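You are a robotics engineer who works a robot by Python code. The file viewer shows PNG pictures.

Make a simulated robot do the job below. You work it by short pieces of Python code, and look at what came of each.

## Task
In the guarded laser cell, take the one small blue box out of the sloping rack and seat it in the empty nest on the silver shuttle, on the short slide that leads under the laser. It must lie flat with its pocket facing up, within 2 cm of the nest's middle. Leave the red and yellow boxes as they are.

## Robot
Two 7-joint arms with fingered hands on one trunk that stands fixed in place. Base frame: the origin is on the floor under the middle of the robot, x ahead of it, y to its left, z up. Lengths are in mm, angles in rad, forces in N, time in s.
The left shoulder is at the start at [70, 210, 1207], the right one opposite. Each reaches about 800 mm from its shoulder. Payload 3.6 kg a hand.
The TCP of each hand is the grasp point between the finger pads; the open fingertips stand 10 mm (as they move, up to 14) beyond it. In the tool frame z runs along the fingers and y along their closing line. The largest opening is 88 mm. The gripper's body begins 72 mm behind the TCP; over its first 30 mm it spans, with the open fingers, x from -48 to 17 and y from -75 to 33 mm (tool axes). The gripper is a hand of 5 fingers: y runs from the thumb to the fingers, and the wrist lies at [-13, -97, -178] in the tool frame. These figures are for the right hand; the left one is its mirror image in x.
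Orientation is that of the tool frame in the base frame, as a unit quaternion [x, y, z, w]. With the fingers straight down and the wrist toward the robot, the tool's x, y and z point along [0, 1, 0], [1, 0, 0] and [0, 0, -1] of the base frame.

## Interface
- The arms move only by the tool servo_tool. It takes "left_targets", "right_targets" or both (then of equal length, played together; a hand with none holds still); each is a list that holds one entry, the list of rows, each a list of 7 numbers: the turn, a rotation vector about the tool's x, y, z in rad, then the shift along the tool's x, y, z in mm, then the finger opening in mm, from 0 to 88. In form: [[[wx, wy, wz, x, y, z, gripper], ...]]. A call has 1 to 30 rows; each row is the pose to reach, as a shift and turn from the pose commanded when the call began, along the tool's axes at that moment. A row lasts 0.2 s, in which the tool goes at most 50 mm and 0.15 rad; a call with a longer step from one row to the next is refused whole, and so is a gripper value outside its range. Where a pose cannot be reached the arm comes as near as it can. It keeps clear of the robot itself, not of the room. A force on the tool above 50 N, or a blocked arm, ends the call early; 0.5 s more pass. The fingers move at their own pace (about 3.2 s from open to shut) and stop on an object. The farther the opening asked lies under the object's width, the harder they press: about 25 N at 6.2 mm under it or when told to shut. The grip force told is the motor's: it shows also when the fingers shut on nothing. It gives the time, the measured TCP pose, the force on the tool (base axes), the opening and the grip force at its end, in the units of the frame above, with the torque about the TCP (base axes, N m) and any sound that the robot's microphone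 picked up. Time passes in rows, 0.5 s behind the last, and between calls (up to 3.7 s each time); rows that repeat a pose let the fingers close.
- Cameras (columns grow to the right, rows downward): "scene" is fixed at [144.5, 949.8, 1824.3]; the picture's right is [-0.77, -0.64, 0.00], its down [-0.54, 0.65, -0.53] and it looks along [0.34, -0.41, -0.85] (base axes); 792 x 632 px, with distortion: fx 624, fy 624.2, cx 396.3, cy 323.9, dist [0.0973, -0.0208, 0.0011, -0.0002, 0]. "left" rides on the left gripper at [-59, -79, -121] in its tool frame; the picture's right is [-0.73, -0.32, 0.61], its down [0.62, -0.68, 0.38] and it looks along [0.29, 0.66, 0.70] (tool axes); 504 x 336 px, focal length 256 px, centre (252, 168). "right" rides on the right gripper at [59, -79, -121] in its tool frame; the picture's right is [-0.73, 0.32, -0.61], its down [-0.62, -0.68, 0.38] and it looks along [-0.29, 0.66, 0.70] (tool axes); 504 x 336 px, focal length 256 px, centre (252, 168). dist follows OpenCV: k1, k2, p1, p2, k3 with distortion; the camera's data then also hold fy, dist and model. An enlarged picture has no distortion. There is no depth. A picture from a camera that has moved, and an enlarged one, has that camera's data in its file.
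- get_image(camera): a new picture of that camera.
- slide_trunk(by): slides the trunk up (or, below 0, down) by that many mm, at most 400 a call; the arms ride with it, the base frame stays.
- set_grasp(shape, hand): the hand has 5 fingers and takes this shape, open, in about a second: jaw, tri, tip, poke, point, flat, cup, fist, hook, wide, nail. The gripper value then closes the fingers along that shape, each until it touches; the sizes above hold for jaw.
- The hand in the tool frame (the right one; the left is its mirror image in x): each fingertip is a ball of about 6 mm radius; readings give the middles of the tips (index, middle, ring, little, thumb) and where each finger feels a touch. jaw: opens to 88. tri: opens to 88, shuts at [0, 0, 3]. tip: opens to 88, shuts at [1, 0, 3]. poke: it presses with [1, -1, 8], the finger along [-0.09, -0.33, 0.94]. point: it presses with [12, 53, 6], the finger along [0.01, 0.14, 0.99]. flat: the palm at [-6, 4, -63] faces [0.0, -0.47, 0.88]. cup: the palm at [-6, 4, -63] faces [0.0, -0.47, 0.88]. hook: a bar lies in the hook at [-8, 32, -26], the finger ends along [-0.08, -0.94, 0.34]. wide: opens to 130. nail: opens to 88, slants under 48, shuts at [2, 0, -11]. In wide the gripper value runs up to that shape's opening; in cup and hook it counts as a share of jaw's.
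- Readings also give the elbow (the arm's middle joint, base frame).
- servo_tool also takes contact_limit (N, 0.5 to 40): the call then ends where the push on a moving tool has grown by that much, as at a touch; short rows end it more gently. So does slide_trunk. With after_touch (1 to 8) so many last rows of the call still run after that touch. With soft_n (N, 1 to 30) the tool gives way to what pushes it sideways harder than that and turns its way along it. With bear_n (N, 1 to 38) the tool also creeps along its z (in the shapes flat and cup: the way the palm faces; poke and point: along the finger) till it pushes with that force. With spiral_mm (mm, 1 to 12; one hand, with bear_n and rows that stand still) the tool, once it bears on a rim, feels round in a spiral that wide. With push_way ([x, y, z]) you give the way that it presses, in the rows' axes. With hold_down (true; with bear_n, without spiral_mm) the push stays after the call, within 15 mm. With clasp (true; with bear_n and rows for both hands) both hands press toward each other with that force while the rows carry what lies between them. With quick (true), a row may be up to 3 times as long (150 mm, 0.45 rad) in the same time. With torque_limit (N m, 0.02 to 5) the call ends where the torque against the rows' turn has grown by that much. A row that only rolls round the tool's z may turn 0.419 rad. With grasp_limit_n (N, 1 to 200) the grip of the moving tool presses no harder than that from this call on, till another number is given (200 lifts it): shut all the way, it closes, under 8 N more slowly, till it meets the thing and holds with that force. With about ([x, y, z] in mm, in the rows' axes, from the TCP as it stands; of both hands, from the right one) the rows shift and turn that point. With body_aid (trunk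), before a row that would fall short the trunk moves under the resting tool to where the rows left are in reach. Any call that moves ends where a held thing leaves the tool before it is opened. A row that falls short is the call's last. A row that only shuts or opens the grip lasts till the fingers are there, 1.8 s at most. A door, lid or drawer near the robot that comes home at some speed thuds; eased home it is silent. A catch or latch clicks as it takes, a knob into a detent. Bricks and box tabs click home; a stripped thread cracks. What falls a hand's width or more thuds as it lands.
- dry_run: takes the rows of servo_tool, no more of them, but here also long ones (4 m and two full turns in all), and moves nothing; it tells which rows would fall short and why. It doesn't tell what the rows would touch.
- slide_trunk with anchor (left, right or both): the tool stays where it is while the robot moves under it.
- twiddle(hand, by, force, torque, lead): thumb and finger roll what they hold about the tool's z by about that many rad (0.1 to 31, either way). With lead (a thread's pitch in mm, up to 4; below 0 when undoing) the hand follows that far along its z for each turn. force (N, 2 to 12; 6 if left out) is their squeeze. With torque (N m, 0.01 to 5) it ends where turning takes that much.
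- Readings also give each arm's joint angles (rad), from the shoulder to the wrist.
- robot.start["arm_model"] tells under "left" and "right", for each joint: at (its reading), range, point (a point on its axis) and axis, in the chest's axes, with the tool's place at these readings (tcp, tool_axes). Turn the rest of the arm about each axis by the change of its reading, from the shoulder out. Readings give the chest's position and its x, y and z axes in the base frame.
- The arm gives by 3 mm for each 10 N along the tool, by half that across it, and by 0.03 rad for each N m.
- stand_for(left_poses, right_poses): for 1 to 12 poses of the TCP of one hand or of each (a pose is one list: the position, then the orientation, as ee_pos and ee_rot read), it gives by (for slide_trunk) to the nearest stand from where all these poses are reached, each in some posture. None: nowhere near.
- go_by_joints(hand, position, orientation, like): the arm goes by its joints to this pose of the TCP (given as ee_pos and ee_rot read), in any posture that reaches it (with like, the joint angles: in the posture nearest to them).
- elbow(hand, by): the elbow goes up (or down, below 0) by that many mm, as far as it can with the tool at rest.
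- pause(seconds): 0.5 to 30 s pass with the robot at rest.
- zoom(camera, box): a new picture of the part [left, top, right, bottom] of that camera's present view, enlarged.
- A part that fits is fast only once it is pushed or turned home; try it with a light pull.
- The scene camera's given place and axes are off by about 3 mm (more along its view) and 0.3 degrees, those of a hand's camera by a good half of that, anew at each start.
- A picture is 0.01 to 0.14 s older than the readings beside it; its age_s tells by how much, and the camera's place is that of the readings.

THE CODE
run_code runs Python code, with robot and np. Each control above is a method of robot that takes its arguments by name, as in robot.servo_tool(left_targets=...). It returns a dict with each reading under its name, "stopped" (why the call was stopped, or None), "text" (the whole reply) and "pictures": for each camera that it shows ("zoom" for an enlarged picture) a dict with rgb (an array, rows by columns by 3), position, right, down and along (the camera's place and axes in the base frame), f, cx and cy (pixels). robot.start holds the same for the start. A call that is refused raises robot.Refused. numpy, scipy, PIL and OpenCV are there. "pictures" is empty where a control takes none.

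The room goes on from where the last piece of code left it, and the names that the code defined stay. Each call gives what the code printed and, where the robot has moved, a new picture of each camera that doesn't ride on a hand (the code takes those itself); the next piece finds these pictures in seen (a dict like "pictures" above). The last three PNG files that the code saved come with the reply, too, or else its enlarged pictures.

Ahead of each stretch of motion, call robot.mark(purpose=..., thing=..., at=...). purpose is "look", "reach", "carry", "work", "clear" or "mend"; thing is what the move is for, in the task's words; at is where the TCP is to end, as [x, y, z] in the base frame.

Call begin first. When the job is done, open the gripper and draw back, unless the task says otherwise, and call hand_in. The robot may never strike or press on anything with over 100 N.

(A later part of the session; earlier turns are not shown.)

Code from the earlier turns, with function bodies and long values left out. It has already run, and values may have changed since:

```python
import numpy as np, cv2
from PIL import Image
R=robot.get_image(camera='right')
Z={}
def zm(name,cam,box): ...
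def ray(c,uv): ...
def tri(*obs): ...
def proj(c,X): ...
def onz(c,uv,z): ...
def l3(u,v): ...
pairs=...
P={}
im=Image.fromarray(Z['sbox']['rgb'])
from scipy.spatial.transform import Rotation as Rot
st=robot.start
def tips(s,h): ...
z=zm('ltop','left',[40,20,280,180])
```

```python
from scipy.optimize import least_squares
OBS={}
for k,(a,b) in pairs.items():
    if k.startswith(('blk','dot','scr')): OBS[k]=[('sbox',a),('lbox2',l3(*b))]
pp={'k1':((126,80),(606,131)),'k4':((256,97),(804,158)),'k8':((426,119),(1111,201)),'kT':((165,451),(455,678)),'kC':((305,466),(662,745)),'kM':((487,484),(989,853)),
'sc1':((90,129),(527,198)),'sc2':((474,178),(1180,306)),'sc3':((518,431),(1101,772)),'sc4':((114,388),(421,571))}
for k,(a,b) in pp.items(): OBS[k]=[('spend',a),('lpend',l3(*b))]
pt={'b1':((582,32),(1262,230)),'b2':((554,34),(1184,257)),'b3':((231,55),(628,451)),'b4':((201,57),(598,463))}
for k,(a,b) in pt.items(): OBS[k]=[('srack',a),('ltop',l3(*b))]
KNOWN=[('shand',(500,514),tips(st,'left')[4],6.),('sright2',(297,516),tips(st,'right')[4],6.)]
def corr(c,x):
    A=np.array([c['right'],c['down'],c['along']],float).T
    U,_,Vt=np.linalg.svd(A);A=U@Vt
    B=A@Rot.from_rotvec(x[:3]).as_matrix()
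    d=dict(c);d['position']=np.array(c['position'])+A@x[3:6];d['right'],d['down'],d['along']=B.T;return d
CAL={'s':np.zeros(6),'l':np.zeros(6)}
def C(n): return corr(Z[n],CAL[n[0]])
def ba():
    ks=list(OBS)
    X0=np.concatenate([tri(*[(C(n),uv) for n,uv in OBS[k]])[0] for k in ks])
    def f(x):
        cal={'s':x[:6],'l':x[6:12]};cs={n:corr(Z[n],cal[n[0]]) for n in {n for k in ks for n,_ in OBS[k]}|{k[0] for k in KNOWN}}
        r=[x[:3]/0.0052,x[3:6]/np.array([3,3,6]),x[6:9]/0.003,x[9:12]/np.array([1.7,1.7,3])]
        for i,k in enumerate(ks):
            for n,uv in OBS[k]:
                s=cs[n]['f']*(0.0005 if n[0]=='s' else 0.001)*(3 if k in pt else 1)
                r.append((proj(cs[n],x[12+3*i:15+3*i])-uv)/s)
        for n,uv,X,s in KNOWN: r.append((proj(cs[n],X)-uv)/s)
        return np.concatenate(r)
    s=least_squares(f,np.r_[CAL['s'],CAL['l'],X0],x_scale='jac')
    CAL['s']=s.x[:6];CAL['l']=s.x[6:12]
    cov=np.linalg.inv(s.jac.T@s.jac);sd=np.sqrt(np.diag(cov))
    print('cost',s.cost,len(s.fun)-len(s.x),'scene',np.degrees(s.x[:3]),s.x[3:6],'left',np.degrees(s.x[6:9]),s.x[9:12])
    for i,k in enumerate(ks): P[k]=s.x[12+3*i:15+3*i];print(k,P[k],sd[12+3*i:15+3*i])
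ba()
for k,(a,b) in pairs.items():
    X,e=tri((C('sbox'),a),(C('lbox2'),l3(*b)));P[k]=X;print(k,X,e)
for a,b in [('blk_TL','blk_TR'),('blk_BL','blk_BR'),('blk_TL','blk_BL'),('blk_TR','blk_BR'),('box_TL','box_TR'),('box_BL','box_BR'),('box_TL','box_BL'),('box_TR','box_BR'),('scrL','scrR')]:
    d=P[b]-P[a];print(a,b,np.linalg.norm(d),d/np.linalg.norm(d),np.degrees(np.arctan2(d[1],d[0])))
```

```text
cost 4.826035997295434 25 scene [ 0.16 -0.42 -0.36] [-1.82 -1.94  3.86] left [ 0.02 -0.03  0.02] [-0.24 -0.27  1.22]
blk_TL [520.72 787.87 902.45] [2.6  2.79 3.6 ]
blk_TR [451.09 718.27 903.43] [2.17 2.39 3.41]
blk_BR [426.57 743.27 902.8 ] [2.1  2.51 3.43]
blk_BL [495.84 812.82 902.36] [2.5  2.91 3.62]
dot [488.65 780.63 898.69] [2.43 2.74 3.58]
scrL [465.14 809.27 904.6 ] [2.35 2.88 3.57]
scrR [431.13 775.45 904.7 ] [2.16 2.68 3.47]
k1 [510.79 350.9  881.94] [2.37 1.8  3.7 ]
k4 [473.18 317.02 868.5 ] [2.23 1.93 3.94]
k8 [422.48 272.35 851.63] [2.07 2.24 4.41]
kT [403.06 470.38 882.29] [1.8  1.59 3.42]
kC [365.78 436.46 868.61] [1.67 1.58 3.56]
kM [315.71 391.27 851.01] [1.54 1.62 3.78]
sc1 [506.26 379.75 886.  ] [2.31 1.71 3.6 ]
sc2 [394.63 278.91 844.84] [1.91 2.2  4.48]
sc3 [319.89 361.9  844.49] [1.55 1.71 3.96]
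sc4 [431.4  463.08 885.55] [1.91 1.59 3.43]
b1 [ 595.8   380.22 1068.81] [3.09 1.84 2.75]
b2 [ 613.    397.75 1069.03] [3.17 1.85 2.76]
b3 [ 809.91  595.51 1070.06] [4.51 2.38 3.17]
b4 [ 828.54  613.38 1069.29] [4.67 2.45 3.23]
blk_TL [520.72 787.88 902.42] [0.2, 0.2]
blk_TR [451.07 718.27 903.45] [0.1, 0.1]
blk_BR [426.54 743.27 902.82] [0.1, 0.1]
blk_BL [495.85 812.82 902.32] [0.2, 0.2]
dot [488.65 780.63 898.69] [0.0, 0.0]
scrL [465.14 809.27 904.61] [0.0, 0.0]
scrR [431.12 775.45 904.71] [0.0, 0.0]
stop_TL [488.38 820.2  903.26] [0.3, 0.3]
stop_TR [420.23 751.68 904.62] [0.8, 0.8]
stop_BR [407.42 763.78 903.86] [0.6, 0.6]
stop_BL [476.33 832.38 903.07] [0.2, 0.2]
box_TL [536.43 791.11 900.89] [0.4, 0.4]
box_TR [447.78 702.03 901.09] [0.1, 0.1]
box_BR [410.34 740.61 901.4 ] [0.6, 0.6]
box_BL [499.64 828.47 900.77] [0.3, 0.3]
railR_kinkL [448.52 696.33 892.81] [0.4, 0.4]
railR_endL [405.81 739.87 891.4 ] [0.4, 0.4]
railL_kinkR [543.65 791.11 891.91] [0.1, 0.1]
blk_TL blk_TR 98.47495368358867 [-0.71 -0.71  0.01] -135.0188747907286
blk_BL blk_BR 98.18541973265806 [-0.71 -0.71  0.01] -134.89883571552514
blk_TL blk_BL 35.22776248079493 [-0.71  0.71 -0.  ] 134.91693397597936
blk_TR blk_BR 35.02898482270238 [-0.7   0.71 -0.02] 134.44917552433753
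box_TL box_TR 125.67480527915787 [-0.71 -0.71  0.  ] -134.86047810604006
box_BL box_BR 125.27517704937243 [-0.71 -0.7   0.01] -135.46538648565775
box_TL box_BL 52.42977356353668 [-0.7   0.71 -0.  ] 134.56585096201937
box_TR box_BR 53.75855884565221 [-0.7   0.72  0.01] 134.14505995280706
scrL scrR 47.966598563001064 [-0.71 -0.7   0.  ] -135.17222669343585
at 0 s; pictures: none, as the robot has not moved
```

```python
s2=np.sqrt(.5);U=np.array([s2,s2,0]);V=np.array([-s2,s2,0]);W=np.array([0,0,1.])
M=np.array([U,V,W])
cell=lambda X:M@np.array(X,float)
base=lambda a:M.T@np.array(a,float)
for k in list(pairs)+list(pt): print(k,cell(P[k]))
def onplane(c,uv,ax,val):
    o,d=ray(c,uv);o=cell(o);d=cell(d);return o+d*(val-o[ax])/d[ax]
cs=C('sbox');cl=C('lbox2')
more={'red_TL':((726,178),(1040,445)),'red_BL':((737,383),(908,850)),'yel_TR':((52,236),(455,80)),'yel_BR':((43,450),(330,408)),'railR_endR':((722,415),(912,842)),'stop_botR':((600,492),(783,878)),'box_botR':((660,411),(880,780))}
for k,(a,b) in more.items():
    X,e=tri((cs,a),(cl,l3(*b)));print(k,cell(X),e)
print('cam',cell(cs['position']),cell(cl['position']))
for z in (800,830,860,890):
    print(z,[cell(onz(C('snest'),uv,z))[:2] for uv in [(119,199),(573,159),(577,374),(106,416)]])
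print(cell(st['left_ee_pos']),cell(st['left_elbow']),cell([70,210,1207]),cell(st['right_ee_pos']),cell(st['right_elbow']))
X,e=tri((C('spend'),(497,91)),(C('lpend'),l3(1401,95)));print('post foot',cell(X),e)
X,e=tri((C('spend'),(421,89)),(C('lpend'),l3(1238,98)));print('post foot',cell(X),e)
```

```text
blk_TL [925.32 188.91 902.42]
blk_TR [826.85 188.94 903.45]
blk_BR [827.18 223.96 902.82]
blk_BL [925.37 224.13 902.32]
dot [897.52 206.46 898.69]
scrL [901.14 243.33 904.61]
scrR [853.18 243.48 904.71]
stop_TL [925.31 234.63 903.26]
stop_TR [828.66 234.37 904.62]
stop_BR [828.17 251.99 903.86]
stop_BL [925.4  251.77 903.07]
box_TL [938.72 180.09 900.89]
box_TR [813.04 179.78 901.09]
box_BR [813.84 233.53 901.4 ]
box_BL [939.11 232.52 900.77]
railR_kinkL [809.53 175.23 892.81]
railR_endL [810.12 236.21 891.4 ]
railL_kinkR [943.82 174.98 891.91]
b1 [ 690.15 -152.43 1068.81]
b2 [ 714.71 -152.21 1069.03]
b3 [ 993.78 -151.61 1070.06]
b4 [1019.59 -152.15 1069.29]
red_TL [793.4  180.44 900.89] [0.6, 0.6]
red_BL [793.95 232.83 900.47] [0.5, 0.5]
yel_TR [959.73 179.42 900.58] [1.0, 1.0]
yel_BR [960.09 233.81 900.67] [0.6, 0.6]
railR_endR [799.38 236.25 893.31] [1.4, 1.4]
stop_botR [828.91 252.07 888.24] [0.0, 0.0]
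box_botR [813.83 233.4  889.82] [0.6, 0.6]
cam [ 775.24  565.58 1822.07] [ 438.28   73.75 1242.6 ]
800 [array([1039.27,  289.23]), array([886.09, 289.4 ]), array([885.98, 358.99]), array([1039.02,  358.51])]
830 [array([1031.52,  297.34]), array([882.84, 297.51]), array([882.73, 365.05]), array([1031.28,  364.59])]
860 [array([1023.77,  305.45]), array([879.59, 305.61]), array([879.48, 371.11]), array([1023.53,  370.66])]
890 [array([1016.02,  313.56]), array([876.33, 313.72]), array([876.23, 377.18]), array([1015.79,  376.74])]
[ 533.72   59.26 1122.7 ] [ 285.46  359.85 1346.  ] [ 197.99   98.99 1207.  ] [ 368.12 -299.11 1140.7 ] [  60.46 -419.39 1356.9 ]
post foot [ 438.6  -169.67  779.47] [1.8, 1.8]
post foot [ 472.72 -165.42  789.84] [1.1, 1.1]
at 0 s; pictures: none, as the robot has not moved
```

```python
cn=C('snest')
for z in (775,785,795):
    print(z,[cell(onz(cn,uv,z))[:2] for uv in [(584,539),(718,527),(706,243),(647,498)]], 'slots',np.diff([cell(onz(cn,uv,z))[0] for uv in [(98,600),(173,600),(248,600),(322,600),(396,600),(471,600),(546,600),(621,600)]]))
am=st['arm_model']['left']
Q0=np.array(am['at']);PT=np.array(am['point']);AX=np.array(am['axis']);AX/=np.linalg.norm(AX,axis=1)[:,None];RG=np.array(am['range'])
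CH=np.array(st['chest position']);CA=np.array(st['chest axes']).T
def fk(q,dz=0):
    R_=np.eye(3);t=np.zeros(3);pts=[]
    for i in range(7):
        pts.append(R_@PT[i]+t)
        Ri=Rot.from_rotvec(AX[i]*(q[i]-Q0[i])).as_matrix();ti=PT[i]-Ri@PT[i]
        t=R_@ti+t;R_=R_@Ri
    o=CH+[0,0,dz]
    return o+CA@(R_@np.array(am['tcp'])+t),CA@R_@np.array(am['tool_axes']).T,np.array([o+CA@p for p in pts])
print(fk(Q0)[0])
for e in (0.035,0.1,0.2,0.3,0.4,0.5,0.6,0.7,0.8):
    q=Q0.copy();q[3]=e;pts=fk(q)[2];print(e,np.linalg.norm(pts[5]-pts[1]))
z=zm('send','scene',[285,515,400,620])
z=zm('lslide','left',[60,270,160,336]);Image.fromarray(z['rgb']).resize((1512,1008),Image.BICUBIC).save('lslide.png')
z=zm('sslide','scene',[0,440,240,631])
```

```text
775 [array([887.34, 405.28]), array([843.58, 405.5 ]), array([843.77, 315.11]), array([866.46, 394.66])] slots [-24.18 -24.17 -23.85 -23.84 -24.16 -24.16 -24.16]
785 [array([886.26, 406.81]), array([842.93, 407.03]), array([843.12, 317.5 ]), array([865.58, 396.29])] slots [-23.95 -23.94 -23.62 -23.62 -23.93 -23.93 -23.93]
795 [array([885.19, 408.34]), array([842.28, 408.56]), array([842.46, 319.89]), array([864.71, 397.92])] slots [-23.71 -23.71 -23.39 -23.39 -23.7  -23.7  -23.7 ]
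[ 332.6   418.21 1123.04]
0.035 598.8500694253223
0.1 600.0855367046698
0.2 600.7492612546266
0.3 599.912420250487
0.4 597.577108837861
0.5 593.749175015664
0.6 588.4382053647116
0.7 581.6575016650861
0.8 573.4240484925606
send (632, 792, 3) {'position': array([ 144.5,  949.8, 1824.3]), 'right': array([-0.77, -0.64,  0.  ]), 'down': array([-0.54,  0.65, -0.53]), 'along': array([ 0.34, -0.41, -0.85]), 'f': 3900.8, 'cx': 728.0, 'cy': -1179.2, 'age_s': 0.083}
lslide (336, 504, 3) {'position': array([ 256.7,  361.7, 1243.2]), 'right': array([-0.32, -0.73, -0.61]), 'down': array([-0.68,  0.62, -0.39]), 'along': array([ 0.66,  0.29, -0.7 ]), 'f': 1289.2, 'cx': 967.7, 'cy': -510.7, 'age_s': 0.042}
sslide (632, 792, 3) {'position': array([ 144.5,  949.8, 1824.3]), 'right': array([-0.77, -0.64,  0.  ]), 'down': array([-0.54,  0.65, -0.53]), 'along': array([ 0.34, -0.41, -0.85]), 'f': 2111.5, 'cx': 1299.9, 'cy': -378.1, 'age_s': 0.083}
at 0 s; pictures: send.png, lslide.png, sslide.png
```

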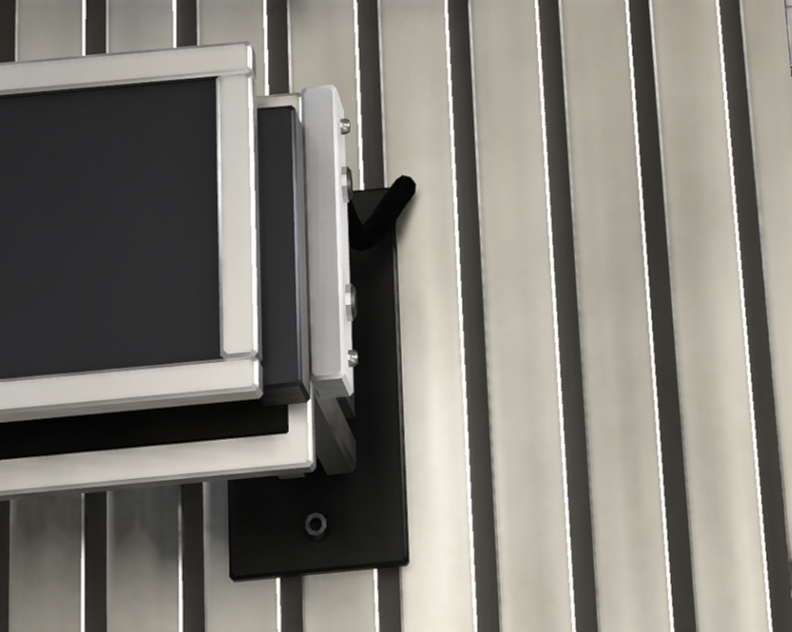

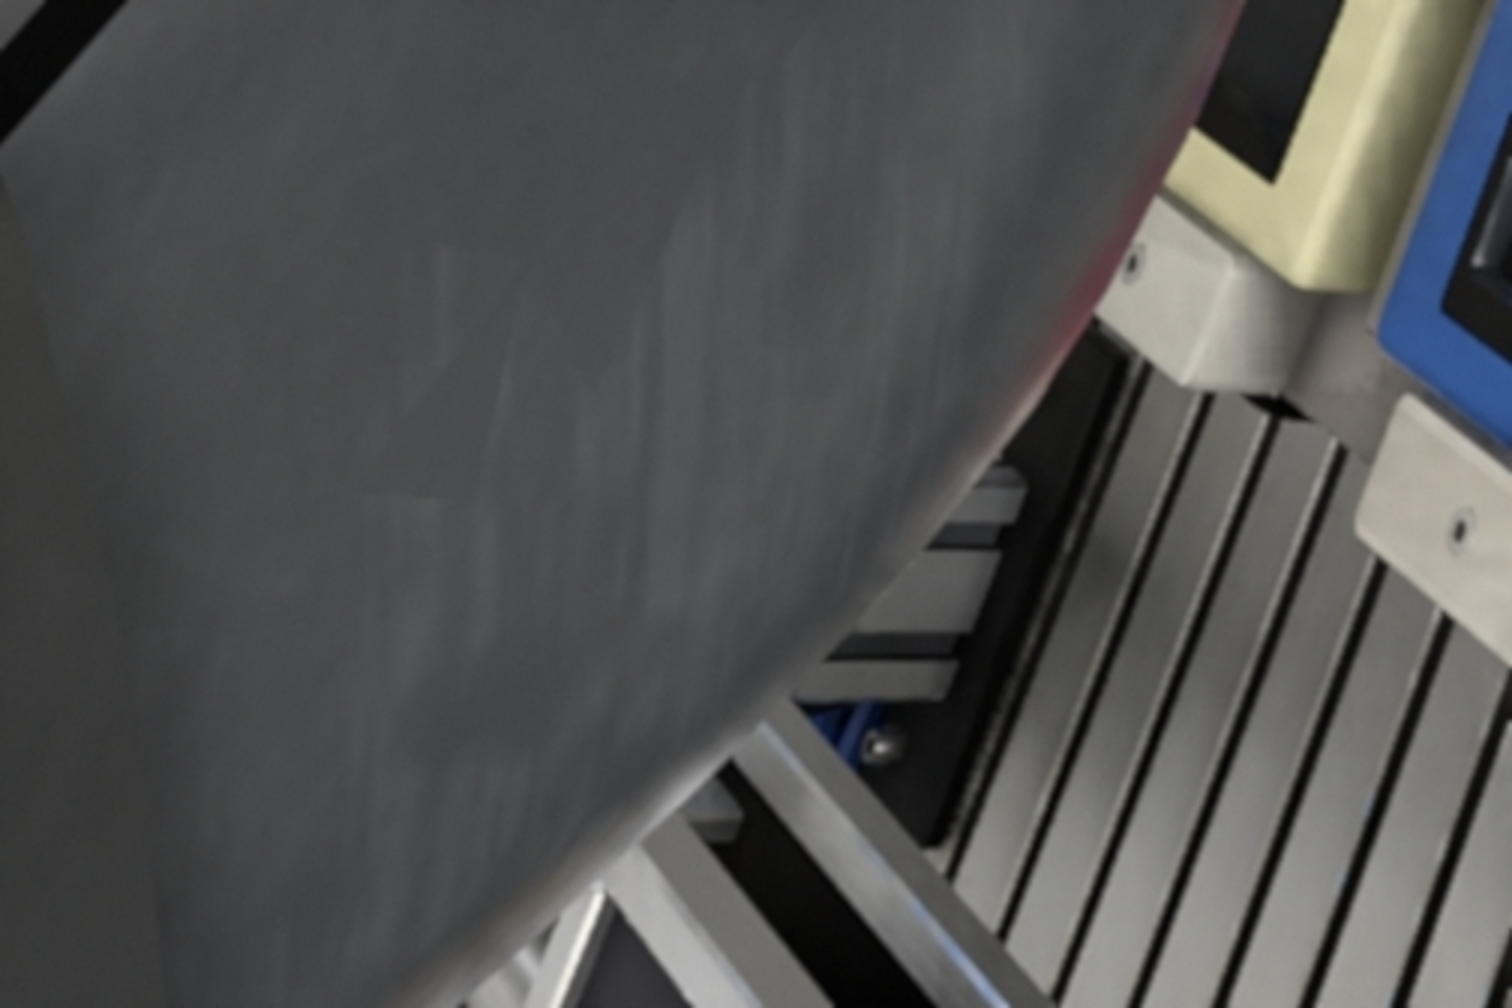

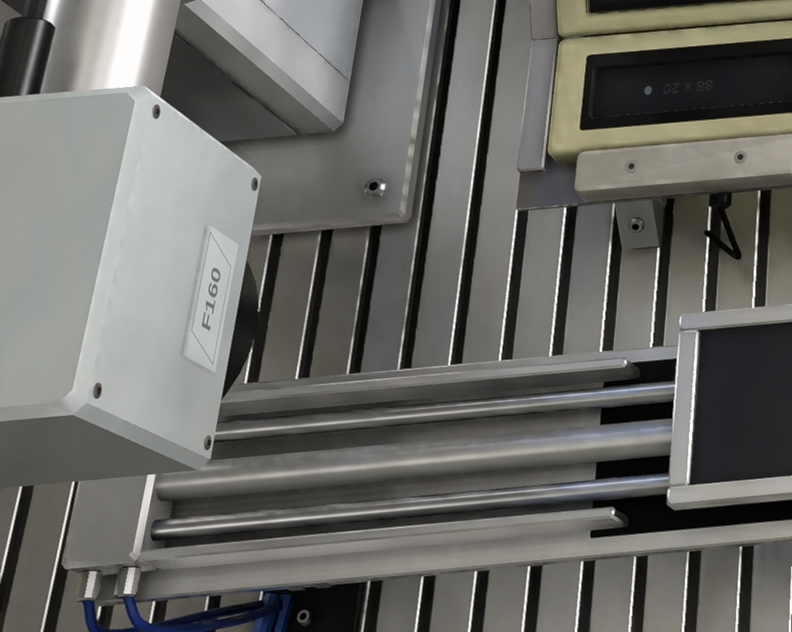

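```python
X,e=tri((cn,(119,198)),(C('lslide'),l3(604,888)));print(cell(X),e)
X2,e=tri((cn,(121,199)),(C('lslide'),l3(614,908)));print(cell(X2),e)
zr=X[2]
print([cell(onz(cn,uv,zr))[:2] for uv in [(119,198),(573,157),(577,374),(106,416),(93,177),(601,133),(606,396),(75,443)]])
def Rtool(theta,phi=0,yaw=0):
    # y along +V, z down; theta tilts z toward +U ; phi tilts z toward +V ; yaw about vertical
    R0=np.array([-U,V,-W]).T
    return Rot.from_rotvec(W*np.radians(yaw)).as_matrix()@Rot.from_rotvec(-V*np.radians(theta)).as_matrix()@Rot.from_rotvec(U*np.radians(phi)).as_matrix()@R0
def pose(c,R_): return list(map(float,base(c)))+list(map(float,Rot.from_matrix(R_).as_quat()))
print(M@Rtool(30))
for th in (10,25,30,35,40,45):
    r=robot.stand_for(left_poses=[pose([888,338,875],Rtool(th))]);print(th,r['text'])
for th in (0,10,25,35):
    r=robot.stand_for(left_poses=[pose([820,206,897],Rtool(th))]);print(th,r['text'])
```

```text
[1002.47  327.47  942.57] [0.0, 0.0]
[1001.47  328.47  941.37] [1.1, 1.1]
[array([1002.46,  327.49]), array([870.62, 327.35]), array([870.54, 387.8 ]), array([1002.23,  387.39]), array([1010.42,  320.77]), array([862.29, 321.11]), array([862.52, 394.39]), array([1010.37,  393.78])]
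[[-0.87  0.    0.5 ]
 [ 0.    1.   -0.  ]
 [-0.5  -0.   -0.87]]
10 by: None
25 by: None
30 by: None
35 by: None
40 by: None
45 by: None
0 by: None
10 by: None
25 by: -100.0
35 by: -100.0
at 0 s; pictures: scene
```

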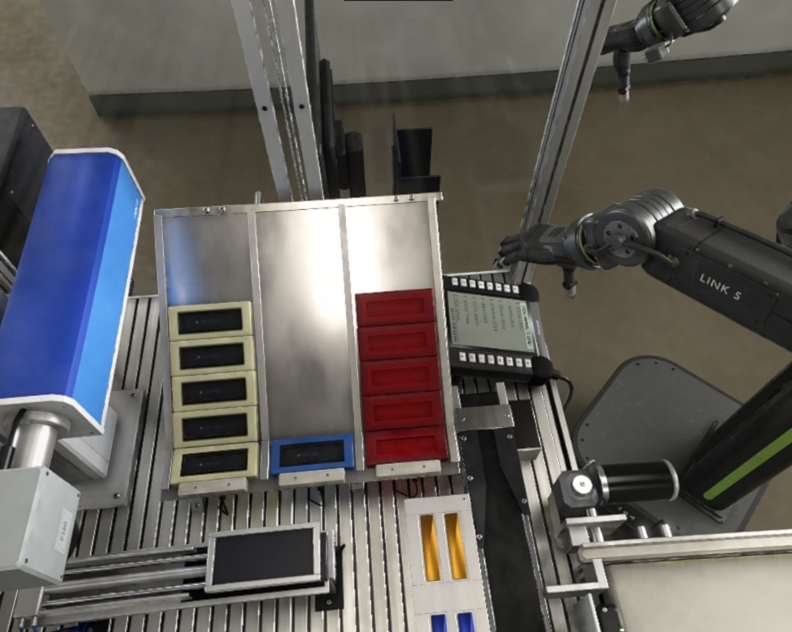

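```python
SH=fk(Q0)[2][1]
WR=np.array([13,-97,-178.])
def wr(c,R_): 
    w=base(c)+R_@WR;return np.linalg.norm((w-SH)[:2]).round(),(w-SH)[2].round()
for th in (30,35,40,45,50,60,70,80,90):
    r=robot.stand_for(left_poses=[pose([880.5,357.5,947],Rtool(th))]);print(th,r['text'],wr([880.5,357.5,947],Rtool(th)))
for th in (10,12,15,18,20,25):
    r=robot.stand_for(left_poses=[pose([820,206,897],Rtool(th))]);print(th,r['text'],wr([820,206,897],Rtool(th)))
def rel(p0,R0,p,R_,g): return list(map(float,np.r_[Rot.from_matrix(R0.T@R_).as_rotvec(),R0.T@(p-p0),g]))
p0=np.array(st['left_ee_pos']);R0=Rot.from_quat(st['left_ee_rot']).as_matrix()
for th in (25,30,33,35,40,45):
    Rr=Rtool(th);z=SH[2]-(Rr@WR)[2]
    r=robot.dry_run(left_targets=[[rel(p0,R0,base([880.5,357.5,z]),Rr,60)]]);print(th,z,r['text'])
for th in (0,5,10,15,20):
  for dz in (0,-80):
    Rr=Rtool(th);z=SH[2]-(Rr@WR)[2]+dz
    r=robot.dry_run(left_targets=[[rel(p0,R0,base([820,206,z]),Rr,60)]]);print(th,dz,z,r['text'])
```

```text
30 by: None (np.float64(604.0), np.float64(-111.0))
35 by: None (np.float64(592.0), np.float64(-120.0))
40 by: None (np.float64(581.0), np.float64(-131.0))
45 by: None (np.float64(571.0), np.float64(-142.0))
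50 by: -100.0 (np.float64(562.0), np.float64(-154.0))
60 by: -200.0 (np.float64(547.0), np.float64(-181.0))
70 by: -200.0 (np.float64(536.0), np.float64(-210.0))
80 by: -200.0 (np.float64(530.0), np.float64(-241.0))
90 by: -200.0 (np.float64(530.0), np.float64(-272.0))
10 by: None (np.float64(579.0), np.float64(-136.0))
12 by: None (np.float64(573.0), np.float64(-137.0))
15 by: -100.0 (np.float64(564.0), np.float64(-140.0))
18 by: -100.0 (np.float64(555.0), np.float64(-144.0))
20 by: -100.0 (np.float64(549.0), np.float64(-146.0))
25 by: -100.0 (np.float64(535.0), np.float64(-153.0))
25 1049.9497013101054 left hand would fall short: row 1 (row 1: the arm is stretched; short by 14.0 mm and 0.07 rad; no clear posture reaches the last pose from here; it does with the tool turned by [0.367, -0.367, 0.0] rad about the base axes; with body_aid the robot looks for a place from which the rows are in reach)
left fingertips at the last pose, as now bent (base frame): [[338.0, 913.0, 1051.0], [329.0, 905.0, 1044.0], [319.0, 896.0, 1041.0], [307.0, 881.0, 1050.0], [404.0, 840.0, 1049.0]]
30 1058.12592812637 left hand would fall short: row 1 (row 1: the arm is stretched; short by 4.0 mm and 0.017 rad; no clear posture reaches the last pose from here; it does with the tool turned by [0.367, -0.367, 0.0] rad about the base axes; with body_aid the robot looks for a place from which the rows are in reach)
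left fingertips at the last pose, as now bent (base frame): [[338.0, 913.0, 1059.0], [329.0, 906.0, 1051.0], [319.0, 896.0, 1047.0], [307.0, 881.0, 1054.0], [405.0, 840.0, 1058.0]]
33 1063.57539636091 every row is in reach
left fingertips at the last pose, as now bent (base frame): [[338.0, 913.0, 1065.0], [329.0, 906.0, 1057.0], [320.0, 897.0, 1051.0], [307.0, 881.0, 1058.0], [405.0, 840.0, 1063.0]]
35 1067.425879789123 every row is in reach
left fingertips at the last pose, as now bent (base frame): [[338.0, 913.0, 1069.0], [330.0, 906.0, 1060.0], [320.0, 897.0, 1055.0], [308.0, 882.0, 1060.0], [405.0, 840.0, 1067.0]]
40 1077.778778050747 every row is in reach
left fingertips at the last pose, as now bent (base frame): [[338.0, 913.0, 1080.0], [330.0, 907.0, 1070.0], [321.0, 898.0, 1063.0], [308.0, 882.0, 1067.0], [405.0, 840.0, 1078.0]]
45 1089.1058311042198 every row is in reach
left fingertips at the last pose, as now bent (base frame): [[338.0, 913.0, 1092.0], [331.0, 907.0, 1081.0], [322.0, 899.0, 1073.0], [309.0, 883.0, 1075.0], [405.0, 840.0, 1089.0]]
0 0 1027.77845 left hand would fall short: row 1 (row 1: joint 1 at its end (1 is at the shoulder); short by 12.0 mm and 0.07 rad; no clear posture reaches the last pose from here; it does with the tool turned by [0.524, 0.0, 0.0] rad about the base axes; with body_aid the robot looks for a place from which the rows are in reach)
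left fingertips at the last pose, as now bent (base frame): [[402.0, 763.0, 1026.0], [391.0, 754.0, 1025.0], [381.0, 744.0, 1028.0], [374.0, 733.0, 1044.0], [468.0, 689.0, 1027.0]]
0 -80 947.77845 left hand would fall short: row 1 (row 1: joint 1 at its end (1 is at the shoulder); short by 28.0 mm and 0.175 rad; no clear posture reaches the last pose from here; it does with the tool turned by [0.367, -0.367, 0.0] rad about the base axes; with body_aid the robot looks for a place from which the rows are in reach)
left fingertips at the last pose, as now bent (base frame): [[402.0, 763.0, 946.0], [391.0, 754.0, 945.0], [381.0, 744.0, 948.0], [374.0, 733.0, 964.0], [468.0, 689.0, 947.0]]
5 0 1029.588818395389 every row is in reach
left fingertips at the last pose, as now bent (base frame): [[402.0, 763.0, 1029.0], [392.0, 754.0, 1026.0], [381.0, 744.0, 1028.0], [373.0, 733.0, 1043.0], [468.0, 690.0, 1029.0]]
5 -80 949.5888183953889 left hand would fall short: row 1 (row 1: joint 1 at its end (1 is at the shoulder); short by 19.0 mm and 0.122 rad; another posture of the arm reaches the last pose; with body_aid the robot looks for a place from which the rows are in reach)
left fingertips at the last pose, as now bent (base frame): [[402.0, 763.0, 949.0], [392.0, 754.0, 946.0], [382.0, 744.0, 948.0], [373.0, 733.0, 963.0], [468.0, 689.0, 949.0]]
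10 0 1032.740096273497 every row is in reach
left fingertips at the last pose, as now bent (base frame): [[402.0, 763.0, 1032.0], [392.0, 754.0, 1029.0], [382.0, 744.0, 1029.0], [372.0, 732.0, 1043.0], [468.0, 690.0, 1032.0]]
10 -80 952.7400962734971 left hand would fall short: row 1 (row 1: joint 1 at its end (1 is at the shoulder); short by 10.0 mm and 0.07 rad; another posture of the arm reaches the last pose; with body_aid the robot looks for a place from which the rows are in reach)
left fingertips at the last pose, as now bent (base frame): [[402.0, 763.0, 952.0], [392.0, 754.0, 949.0], [382.0, 744.0, 949.0], [372.0, 732.0, 963.0], [469.0, 690.0, 952.0]]
15 0 1037.2083005068787 every row is in reach
left fingertips at the last pose, as now bent (base frame): [[402.0, 763.0, 1037.0], [392.0, 755.0, 1033.0], [382.0, 745.0, 1032.0], [372.0, 731.0, 1044.0], [469.0, 690.0, 1037.0]]
15 -80 957.2083005068787 every row is in reach
left fingertips at the last pose, as now bent (base frame): [[402.0, 763.0, 957.0], [392.0, 755.0, 953.0], [382.0, 745.0, 952.0], [372.0, 731.0, 964.0], [469.0, 690.0, 957.0]]
20 0 1042.959425363342 every row is in reach
left fingertips at the last pose, as now bent (base frame): [[402.0, 763.0, 1043.0], [392.0, 755.0, 1038.0], [382.0, 745.0, 1036.0], [371.0, 731.0, 1046.0], [469.0, 690.0, 1043.0]]
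20 -80 962.959425363342 every row is in reach
left fingertips at the last pose, as now bent (base frame): [[402.0, 763.0, 963.0], [392.0, 755.0, 958.0], [382.0, 745.0, 956.0], [371.0, 731.0, 966.0], [469.0, 690.0, 963.0]]
at 0 s; pictures: scene
```

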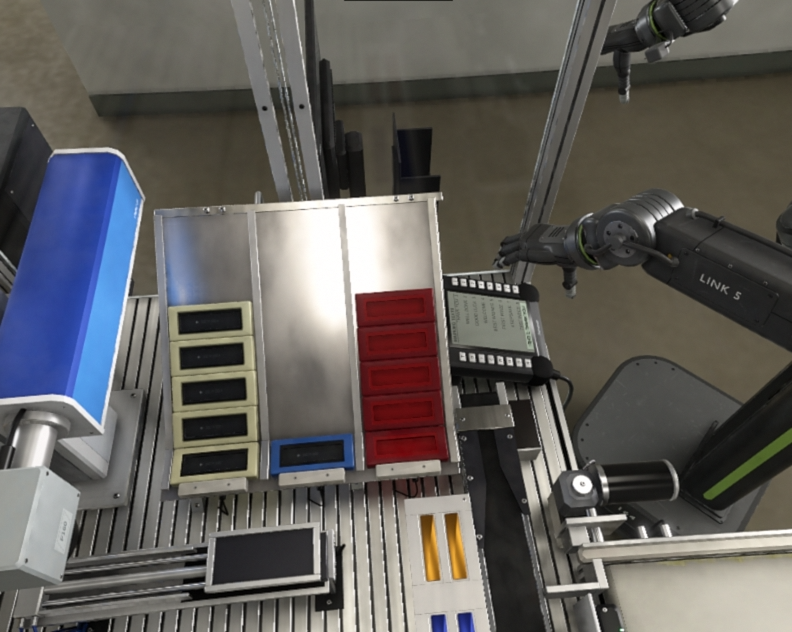

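```python
robot.mark(purpose='reach',thing='small blue box',at=[float(v) for v in base([820,206.5,897])])
s=robot.set_grasp(shape='tip',hand='left');print(s['text'])
zm('shand2','scene',[490,200,610,296])
Z['l1']=robot.get_image(camera='left')['pictures']['left'];Image.fromarray(Z['l1']['rgb']).resize((1008,672),Image.BICUBIC).save('l.png')
```

```text
time_s: 0.9
left_ee_pos: [335.3, 419.0, 1122.8]
left_ee_rot: [0.706, 0.708, -0.001, 0.0]
left_ft_force: [-0.1, 0.0, 0.3]
left_wrist_torque: [0.01, -0.02, 0.02]
left_gripper_width: 87.4
left_grip_force: 0.0
left_shape: tip
left_fingertips: [[-1.2, 49.1, 2.1], [7.6, -3.1, -34.4], [21.3, -5.7, -41.7], [31.0, -8.2, -46.7], [-0.1, -50.5, 0.5]]
left_joint angles: [0.829, 2.281, -0.801, 2.321, 1.855, -0.744, 0.264]
left_elbow: [-52.6, 456.3, 1346.0]
right_ee_pos: [471.4, 48.5, 1141.0]
right_ee_rot: [0.707, 0.707, -0.001, 0.0]
right_ft_force: [0.2, 0.1, 0.8]
right_wrist_torque: [-0.02, 0.02, 0.02]
right_gripper_width: 87.6
right_grip_force: 0.1
right_shape: jaw
right_fingertips: [[5.7, 49.6, 1.9], [-9.1, 50.3, 3.6], [-22.7, 49.2, 0.1], [-35.9, 48.5, -16.6], [0.4, -49.8, 1.1]]
right_joint angles: [2.1, 0.236, -1.745, 1.857, -1.738, 1.412, -1.497]
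right_elbow: [339.3, -253.8, 1356.9]
trunk travel left (down, up): [-742.0, 198.0]
chest position: [1.5, 1.5, 1205.6]
chest axes: [[1.0, -0.0001, -0.0016], [0.0001, 1.0, -0.0015], [0.0016, 0.0015, 1.0]]
shand2 (632, 792, 3) {'position': array([ 144.5,  949.8, 1824.3]), 'right': array([-0.77, -0.64,  0.  ]), 'down': array([-0.54,  0.65, -0.53]), 'along': array([ 0.34, -0.41, -0.85]), 'f': 4129.3, 'cx': -612.1, 'cy': 815.3, 'age_s': 0.049}
at 1 s; pictures: scene, shand2.png, l.png
```

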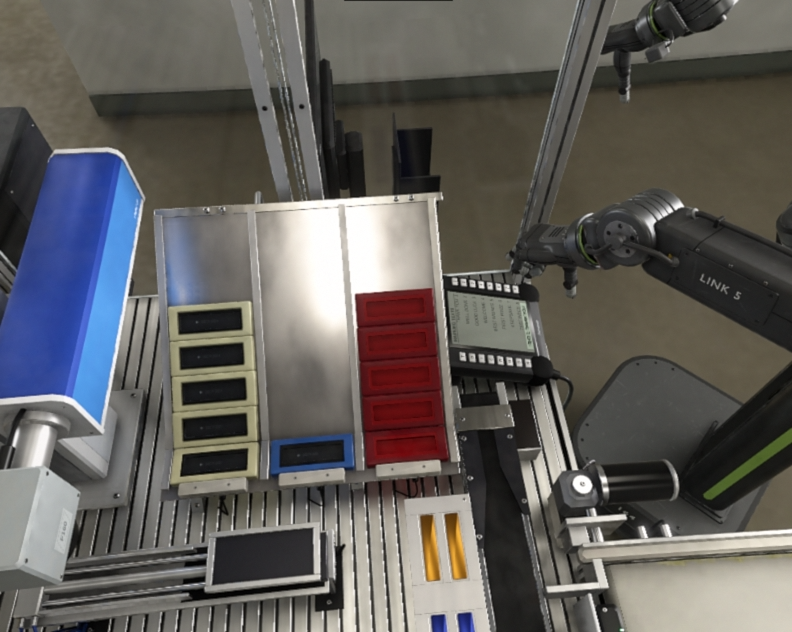

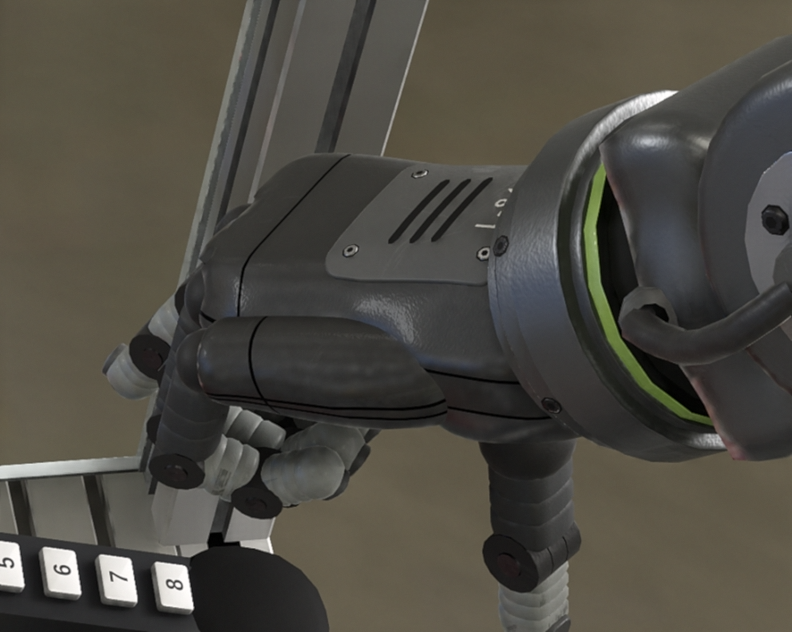

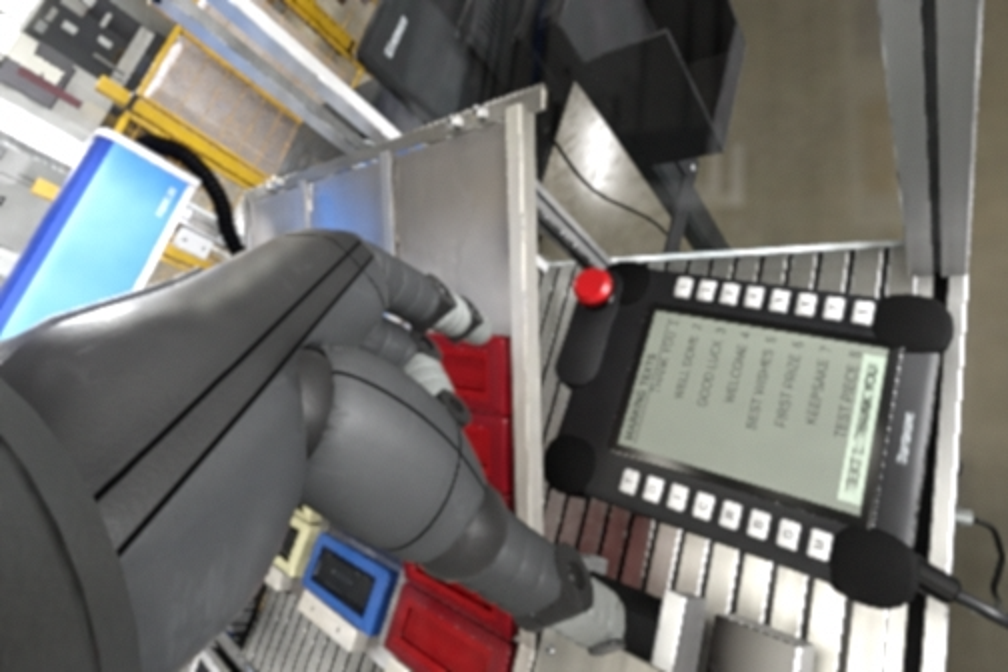

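```python
def cur(s): return np.array(s['left_ee_pos']),Rot.from_quat(s['left_ee_rot']).as_matrix()
p0,R0=cur(s)
def ontool(c,uv,ax,val,p0,R0):
    o,d=ray(c,uv);o=R0.T@(o-p0);d=R0.T@d;return o+d*(val-o[ax])/d[ax]
c2=C('shand2')
print([proj(c2,t) for t in tips(s,'left')])
for x in (38,42,46):
    print(x,'little PIP',ontool(c2,(175,470),0,x,p0,R0),'DIP',ontool(c2,(257,500),0,x,p0,R0),'MCP',ontool(c2,(205,365),0,x,p0,R0))
for x in (26,30): print('ring PIP',ontool(c2,(172,428),0,x,p0,R0))
z=zm('lf','left',[170,120,290,230]);Image.fromarray(z['rgb']).resize((1512,1008),Image.BICUBIC).save('lf.png')
z=zm('sf','scene',[505,235,560,285])
for x in (0,2,4): print('mid DIP',ontool(C('l1'),(227.5,202.5),0,x,p0,R0),'PIP',ontool(C('l1'),(211,171),0,x,p0,R0))
```

```text
[array([137.77, 372.47]), array([353.54, 415.21]), array([334.27, 441.07]), array([322.93, 462.08]), array([535.74, 612.39])]
38 little PIP [ 38.    18.76 -28.55] DIP [ 38.     0.14 -34.3 ] MCP [ 38.    18.16 -62.99]
42 little PIP [ 42.    17.09 -34.02] DIP [ 42.    -1.38 -39.72] MCP [ 42.    16.49 -68.18]
46 little PIP [ 46.    15.41 -39.49] DIP [ 46.    -2.9  -45.15] MCP [ 46.    14.83 -73.37]
ring PIP [ 26.    26.73 -23.91]
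ring PIP [ 30.    25.03 -29.29]
lf (336, 504, 3) {'position': array([ 256.6,  361.6, 1243.4]), 'right': array([-0.32, -0.73, -0.6 ]), 'down': array([-0.68,  0.62, -0.39]), 'along': array([ 0.66,  0.29, -0.7 ]), 'f': 781.3, 'cx': 319.2, 'cy': 146.6, 'age_s': 0.041}
sf (632, 792, 3) {'position': array([ 144.5,  949.8, 1824.3]), 'right': array([-0.77, -0.64,  0.  ]), 'down': array([-0.54,  0.65, -0.53]), 'along': array([ 0.34, -0.41, -0.85]), 'f': 7920.7, 'cx': -1323.4, 'cy': 1123.5, 'age_s': 0.049}
mid DIP [  0.    -0.74 -30.9 ] PIP [  0.    19.34 -36.44]
mid DIP [  2.     1.97 -27.78] PIP [  2.    22.76 -33.51]
mid DIP [  4.     4.68 -24.66] PIP [  4.    26.17 -30.59]
at 1 s; pictures: lf.png, sf.png
```

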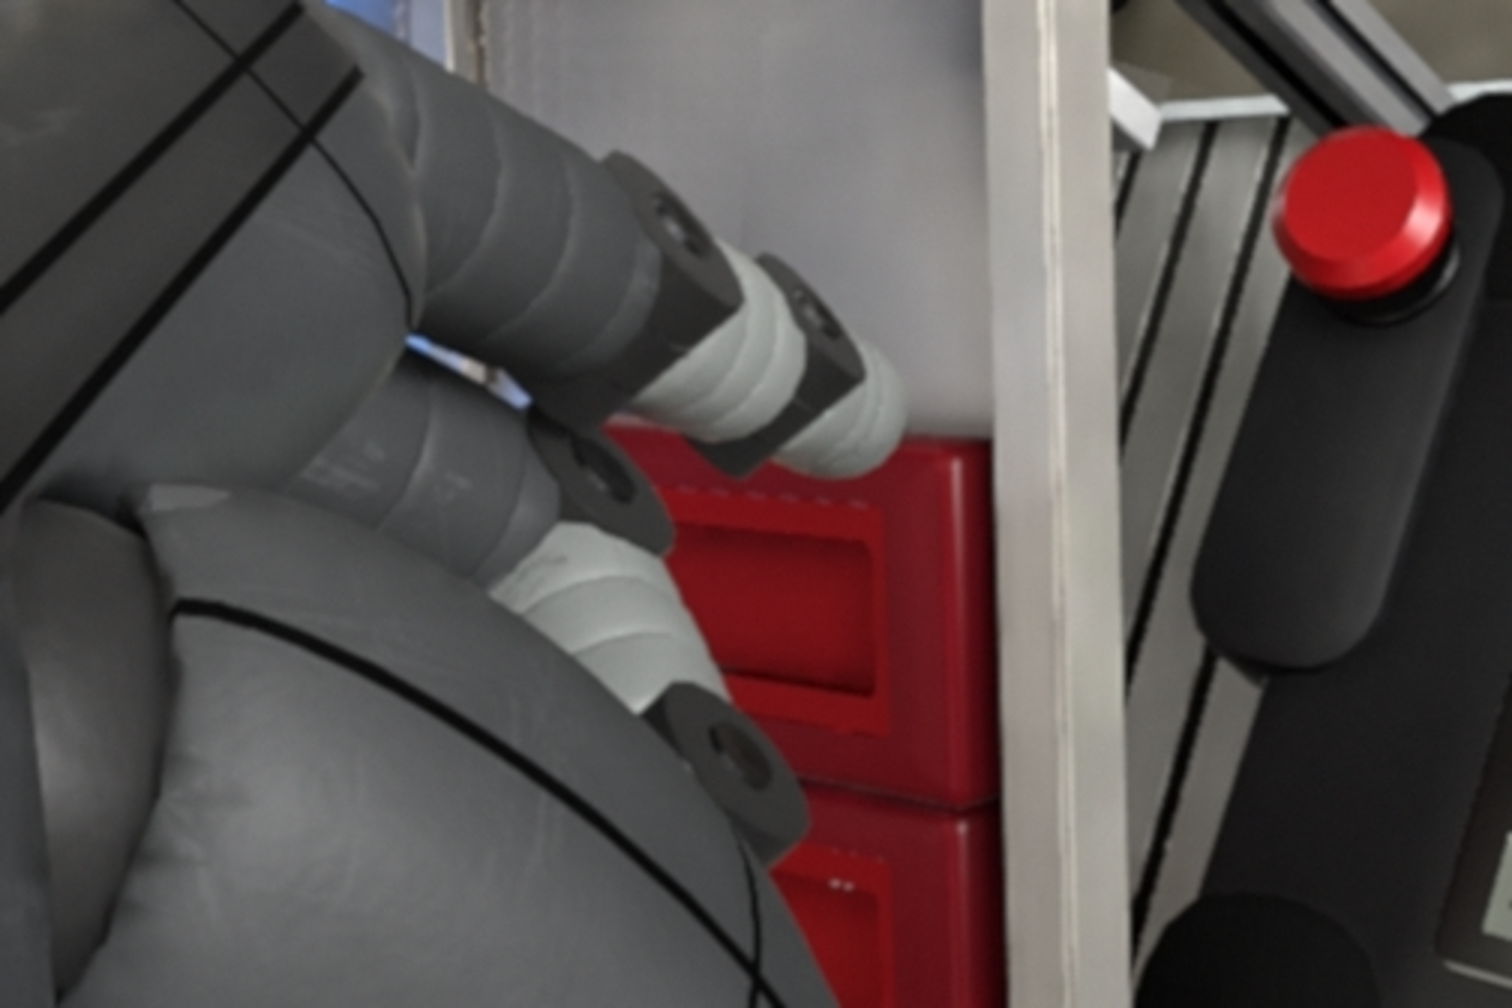

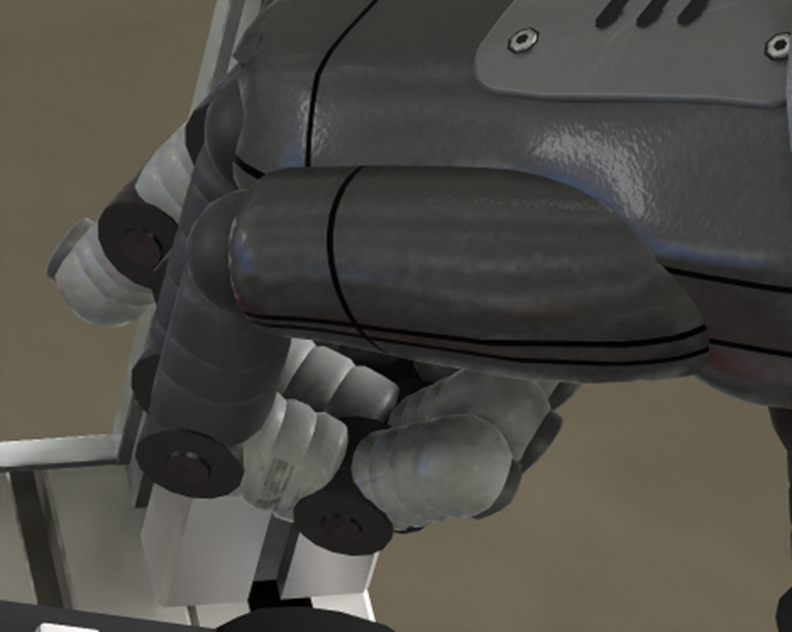

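```python
from scipy.spatial.transform import Slerp
def ease(n):
    t=np.arange(1,n+1)/n;return t*t*(3-2*t)
def path(p0,R0,p1,R1,g0,g1,n,ctrl=None):
    sl=Slerp([0,1],Rot.from_matrix([R0,R1]));rows=[]
    for u in ease(n):
        pts=[p0]+(ctrl or [])+[p1]
        while len(pts)>1: pts=[a*(1-u)+b*u for a,b in zip(pts[:-1],pts[1:])]
        rows.append(rel(p0,R0,pts[0],sl(u).as_matrix(),g0+(g1-g0)*u))
    return rows
def show(s):
    p,R_=cur(s);Rc=M@R_
    print('stopped',s['stopped'],'t',s['time_s'],'tcp',cell(p),'theta',np.degrees(np.arctan2(Rc[0,2],-Rc[2,2])).round(2),'y',Rc[:,1].round(4).tolist())
    print('F',cell(s['left_ft_force']),'T',cell(s['left_wrist_torque']).round(3).tolist(),'w',s['left_gripper_width'],'gf',s['left_grip_force'])
    print('tips tool',s['left_fingertips']);T=tips(s,'left');print('index',cell(T[0]),'thumb',cell(T[4]))
    print('q',s['left_joint angles'],'elbow',cell(s['left_elbow']),'chest',s['chest position'])
    print({k:v for k,v in s.items() if k not in st and k!='pictures'})
rows=path(p0,R0,base([812,207,1062]),Rtool(29),88,62,26)
print(robot.dry_run(left_targets=[rows])['text'])
Z['r0']=R['pictures']['right']
X,e=tri((C('s0'),(432,128)),(Z['r0'],(394/2,153/2)));print('holder',cell(X),e)
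print('straight below right tcp in right cam',[proj(Z['r0'],t-[0,0,130])*2 for t in tips(st,'right')])
for z in (900,950,1000): print(cell(onz(C('s0'),(580,485),z)),cell(onz(C('s0'),(676,463),z)))
```

```text
every row is in reach
left fingertips at the last pose, as now bent (base frame): [[394.0, 756.0, 1062.0], [413.0, 702.0, 1090.0], [404.0, 689.0, 1090.0], [397.0, 679.0, 1089.0], [463.0, 685.0, 1062.0]]
holder [ 620.68 -418.61  979.08] [0.5, 0.5]
straight below right tcp in right cam [array([363.82, 415.4 ]), array([384.88, 430.88]), array([406.37, 444.96]), array([439.95, 452.57]), array([253.47, 611.59])]
[479.8  288.61 900.  ] [329.77 266.03 900.  ]
[495.82 303.63 950.  ] [353.93 282.27 950.  ]
[ 511.84  318.65 1000.  ] [ 378.09  298.51 1000.  ]
at 1 s; pictures: scene
```

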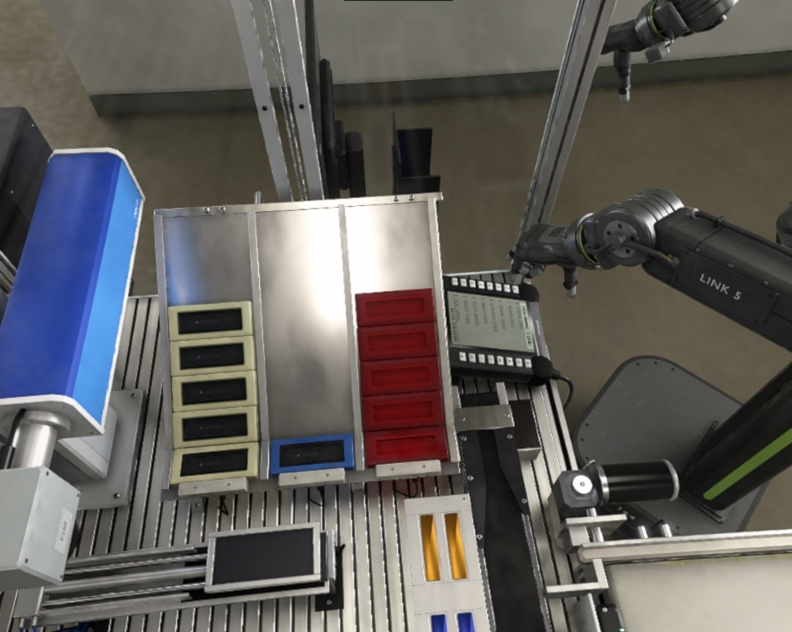

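```python
robot.mark(purpose='reach',thing='small blue box',at=[float(v) for v in base([820,206.5,900])])
s=robot.servo_tool(left_targets=[rows]);show(s)
def lpic(n):
    Z[n]=robot.get_image(camera='left')['pictures']['left'];Image.fromarray(Z[n]['rgb']).resize((1512,1008),Image.BICUBIC).save(n+'.png')
def lzoom(n,box):
    Z[n]=robot.zoom(camera='left',box=[int(b) for b in box])['pictures']['zoom'];Image.fromarray(Z[n]['rgb']).resize((1512,1008),Image.BICUBIC).save(n+'.png')
lpic('l2')
```

```text
stopped None t 7.5 tcp [ 811.33  207.89 1063.3 ] theta 28.99 y [0.004, 1.0, -0.003]
F [ 0.57 -0.28 -0.2 ] T [0.007, -0.021, -0.03] w 63.3 gf 0.0
tips tool [[0.0, 36.9, 3.1], [7.5, -2.9, -39.7], [20.8, -6.3, -45.4], [30.2, -7.5, -51.6], [0.0, -37.5, 2.0]]
index [ 812.99  244.77 1060.48] thumb [ 812.15  170.38 1061.66]
q [-0.522, 1.998, 0.045, 1.295, 1.262, -1.297, 2.553] elbow [ 458.56  231.58 1304.7 ] chest [2.8, 1.6, 1206.6]
{"left joints allow a turn about the tool's z of": [3.142, -0.873]}
at 7 s; pictures: scene, l2.png
```

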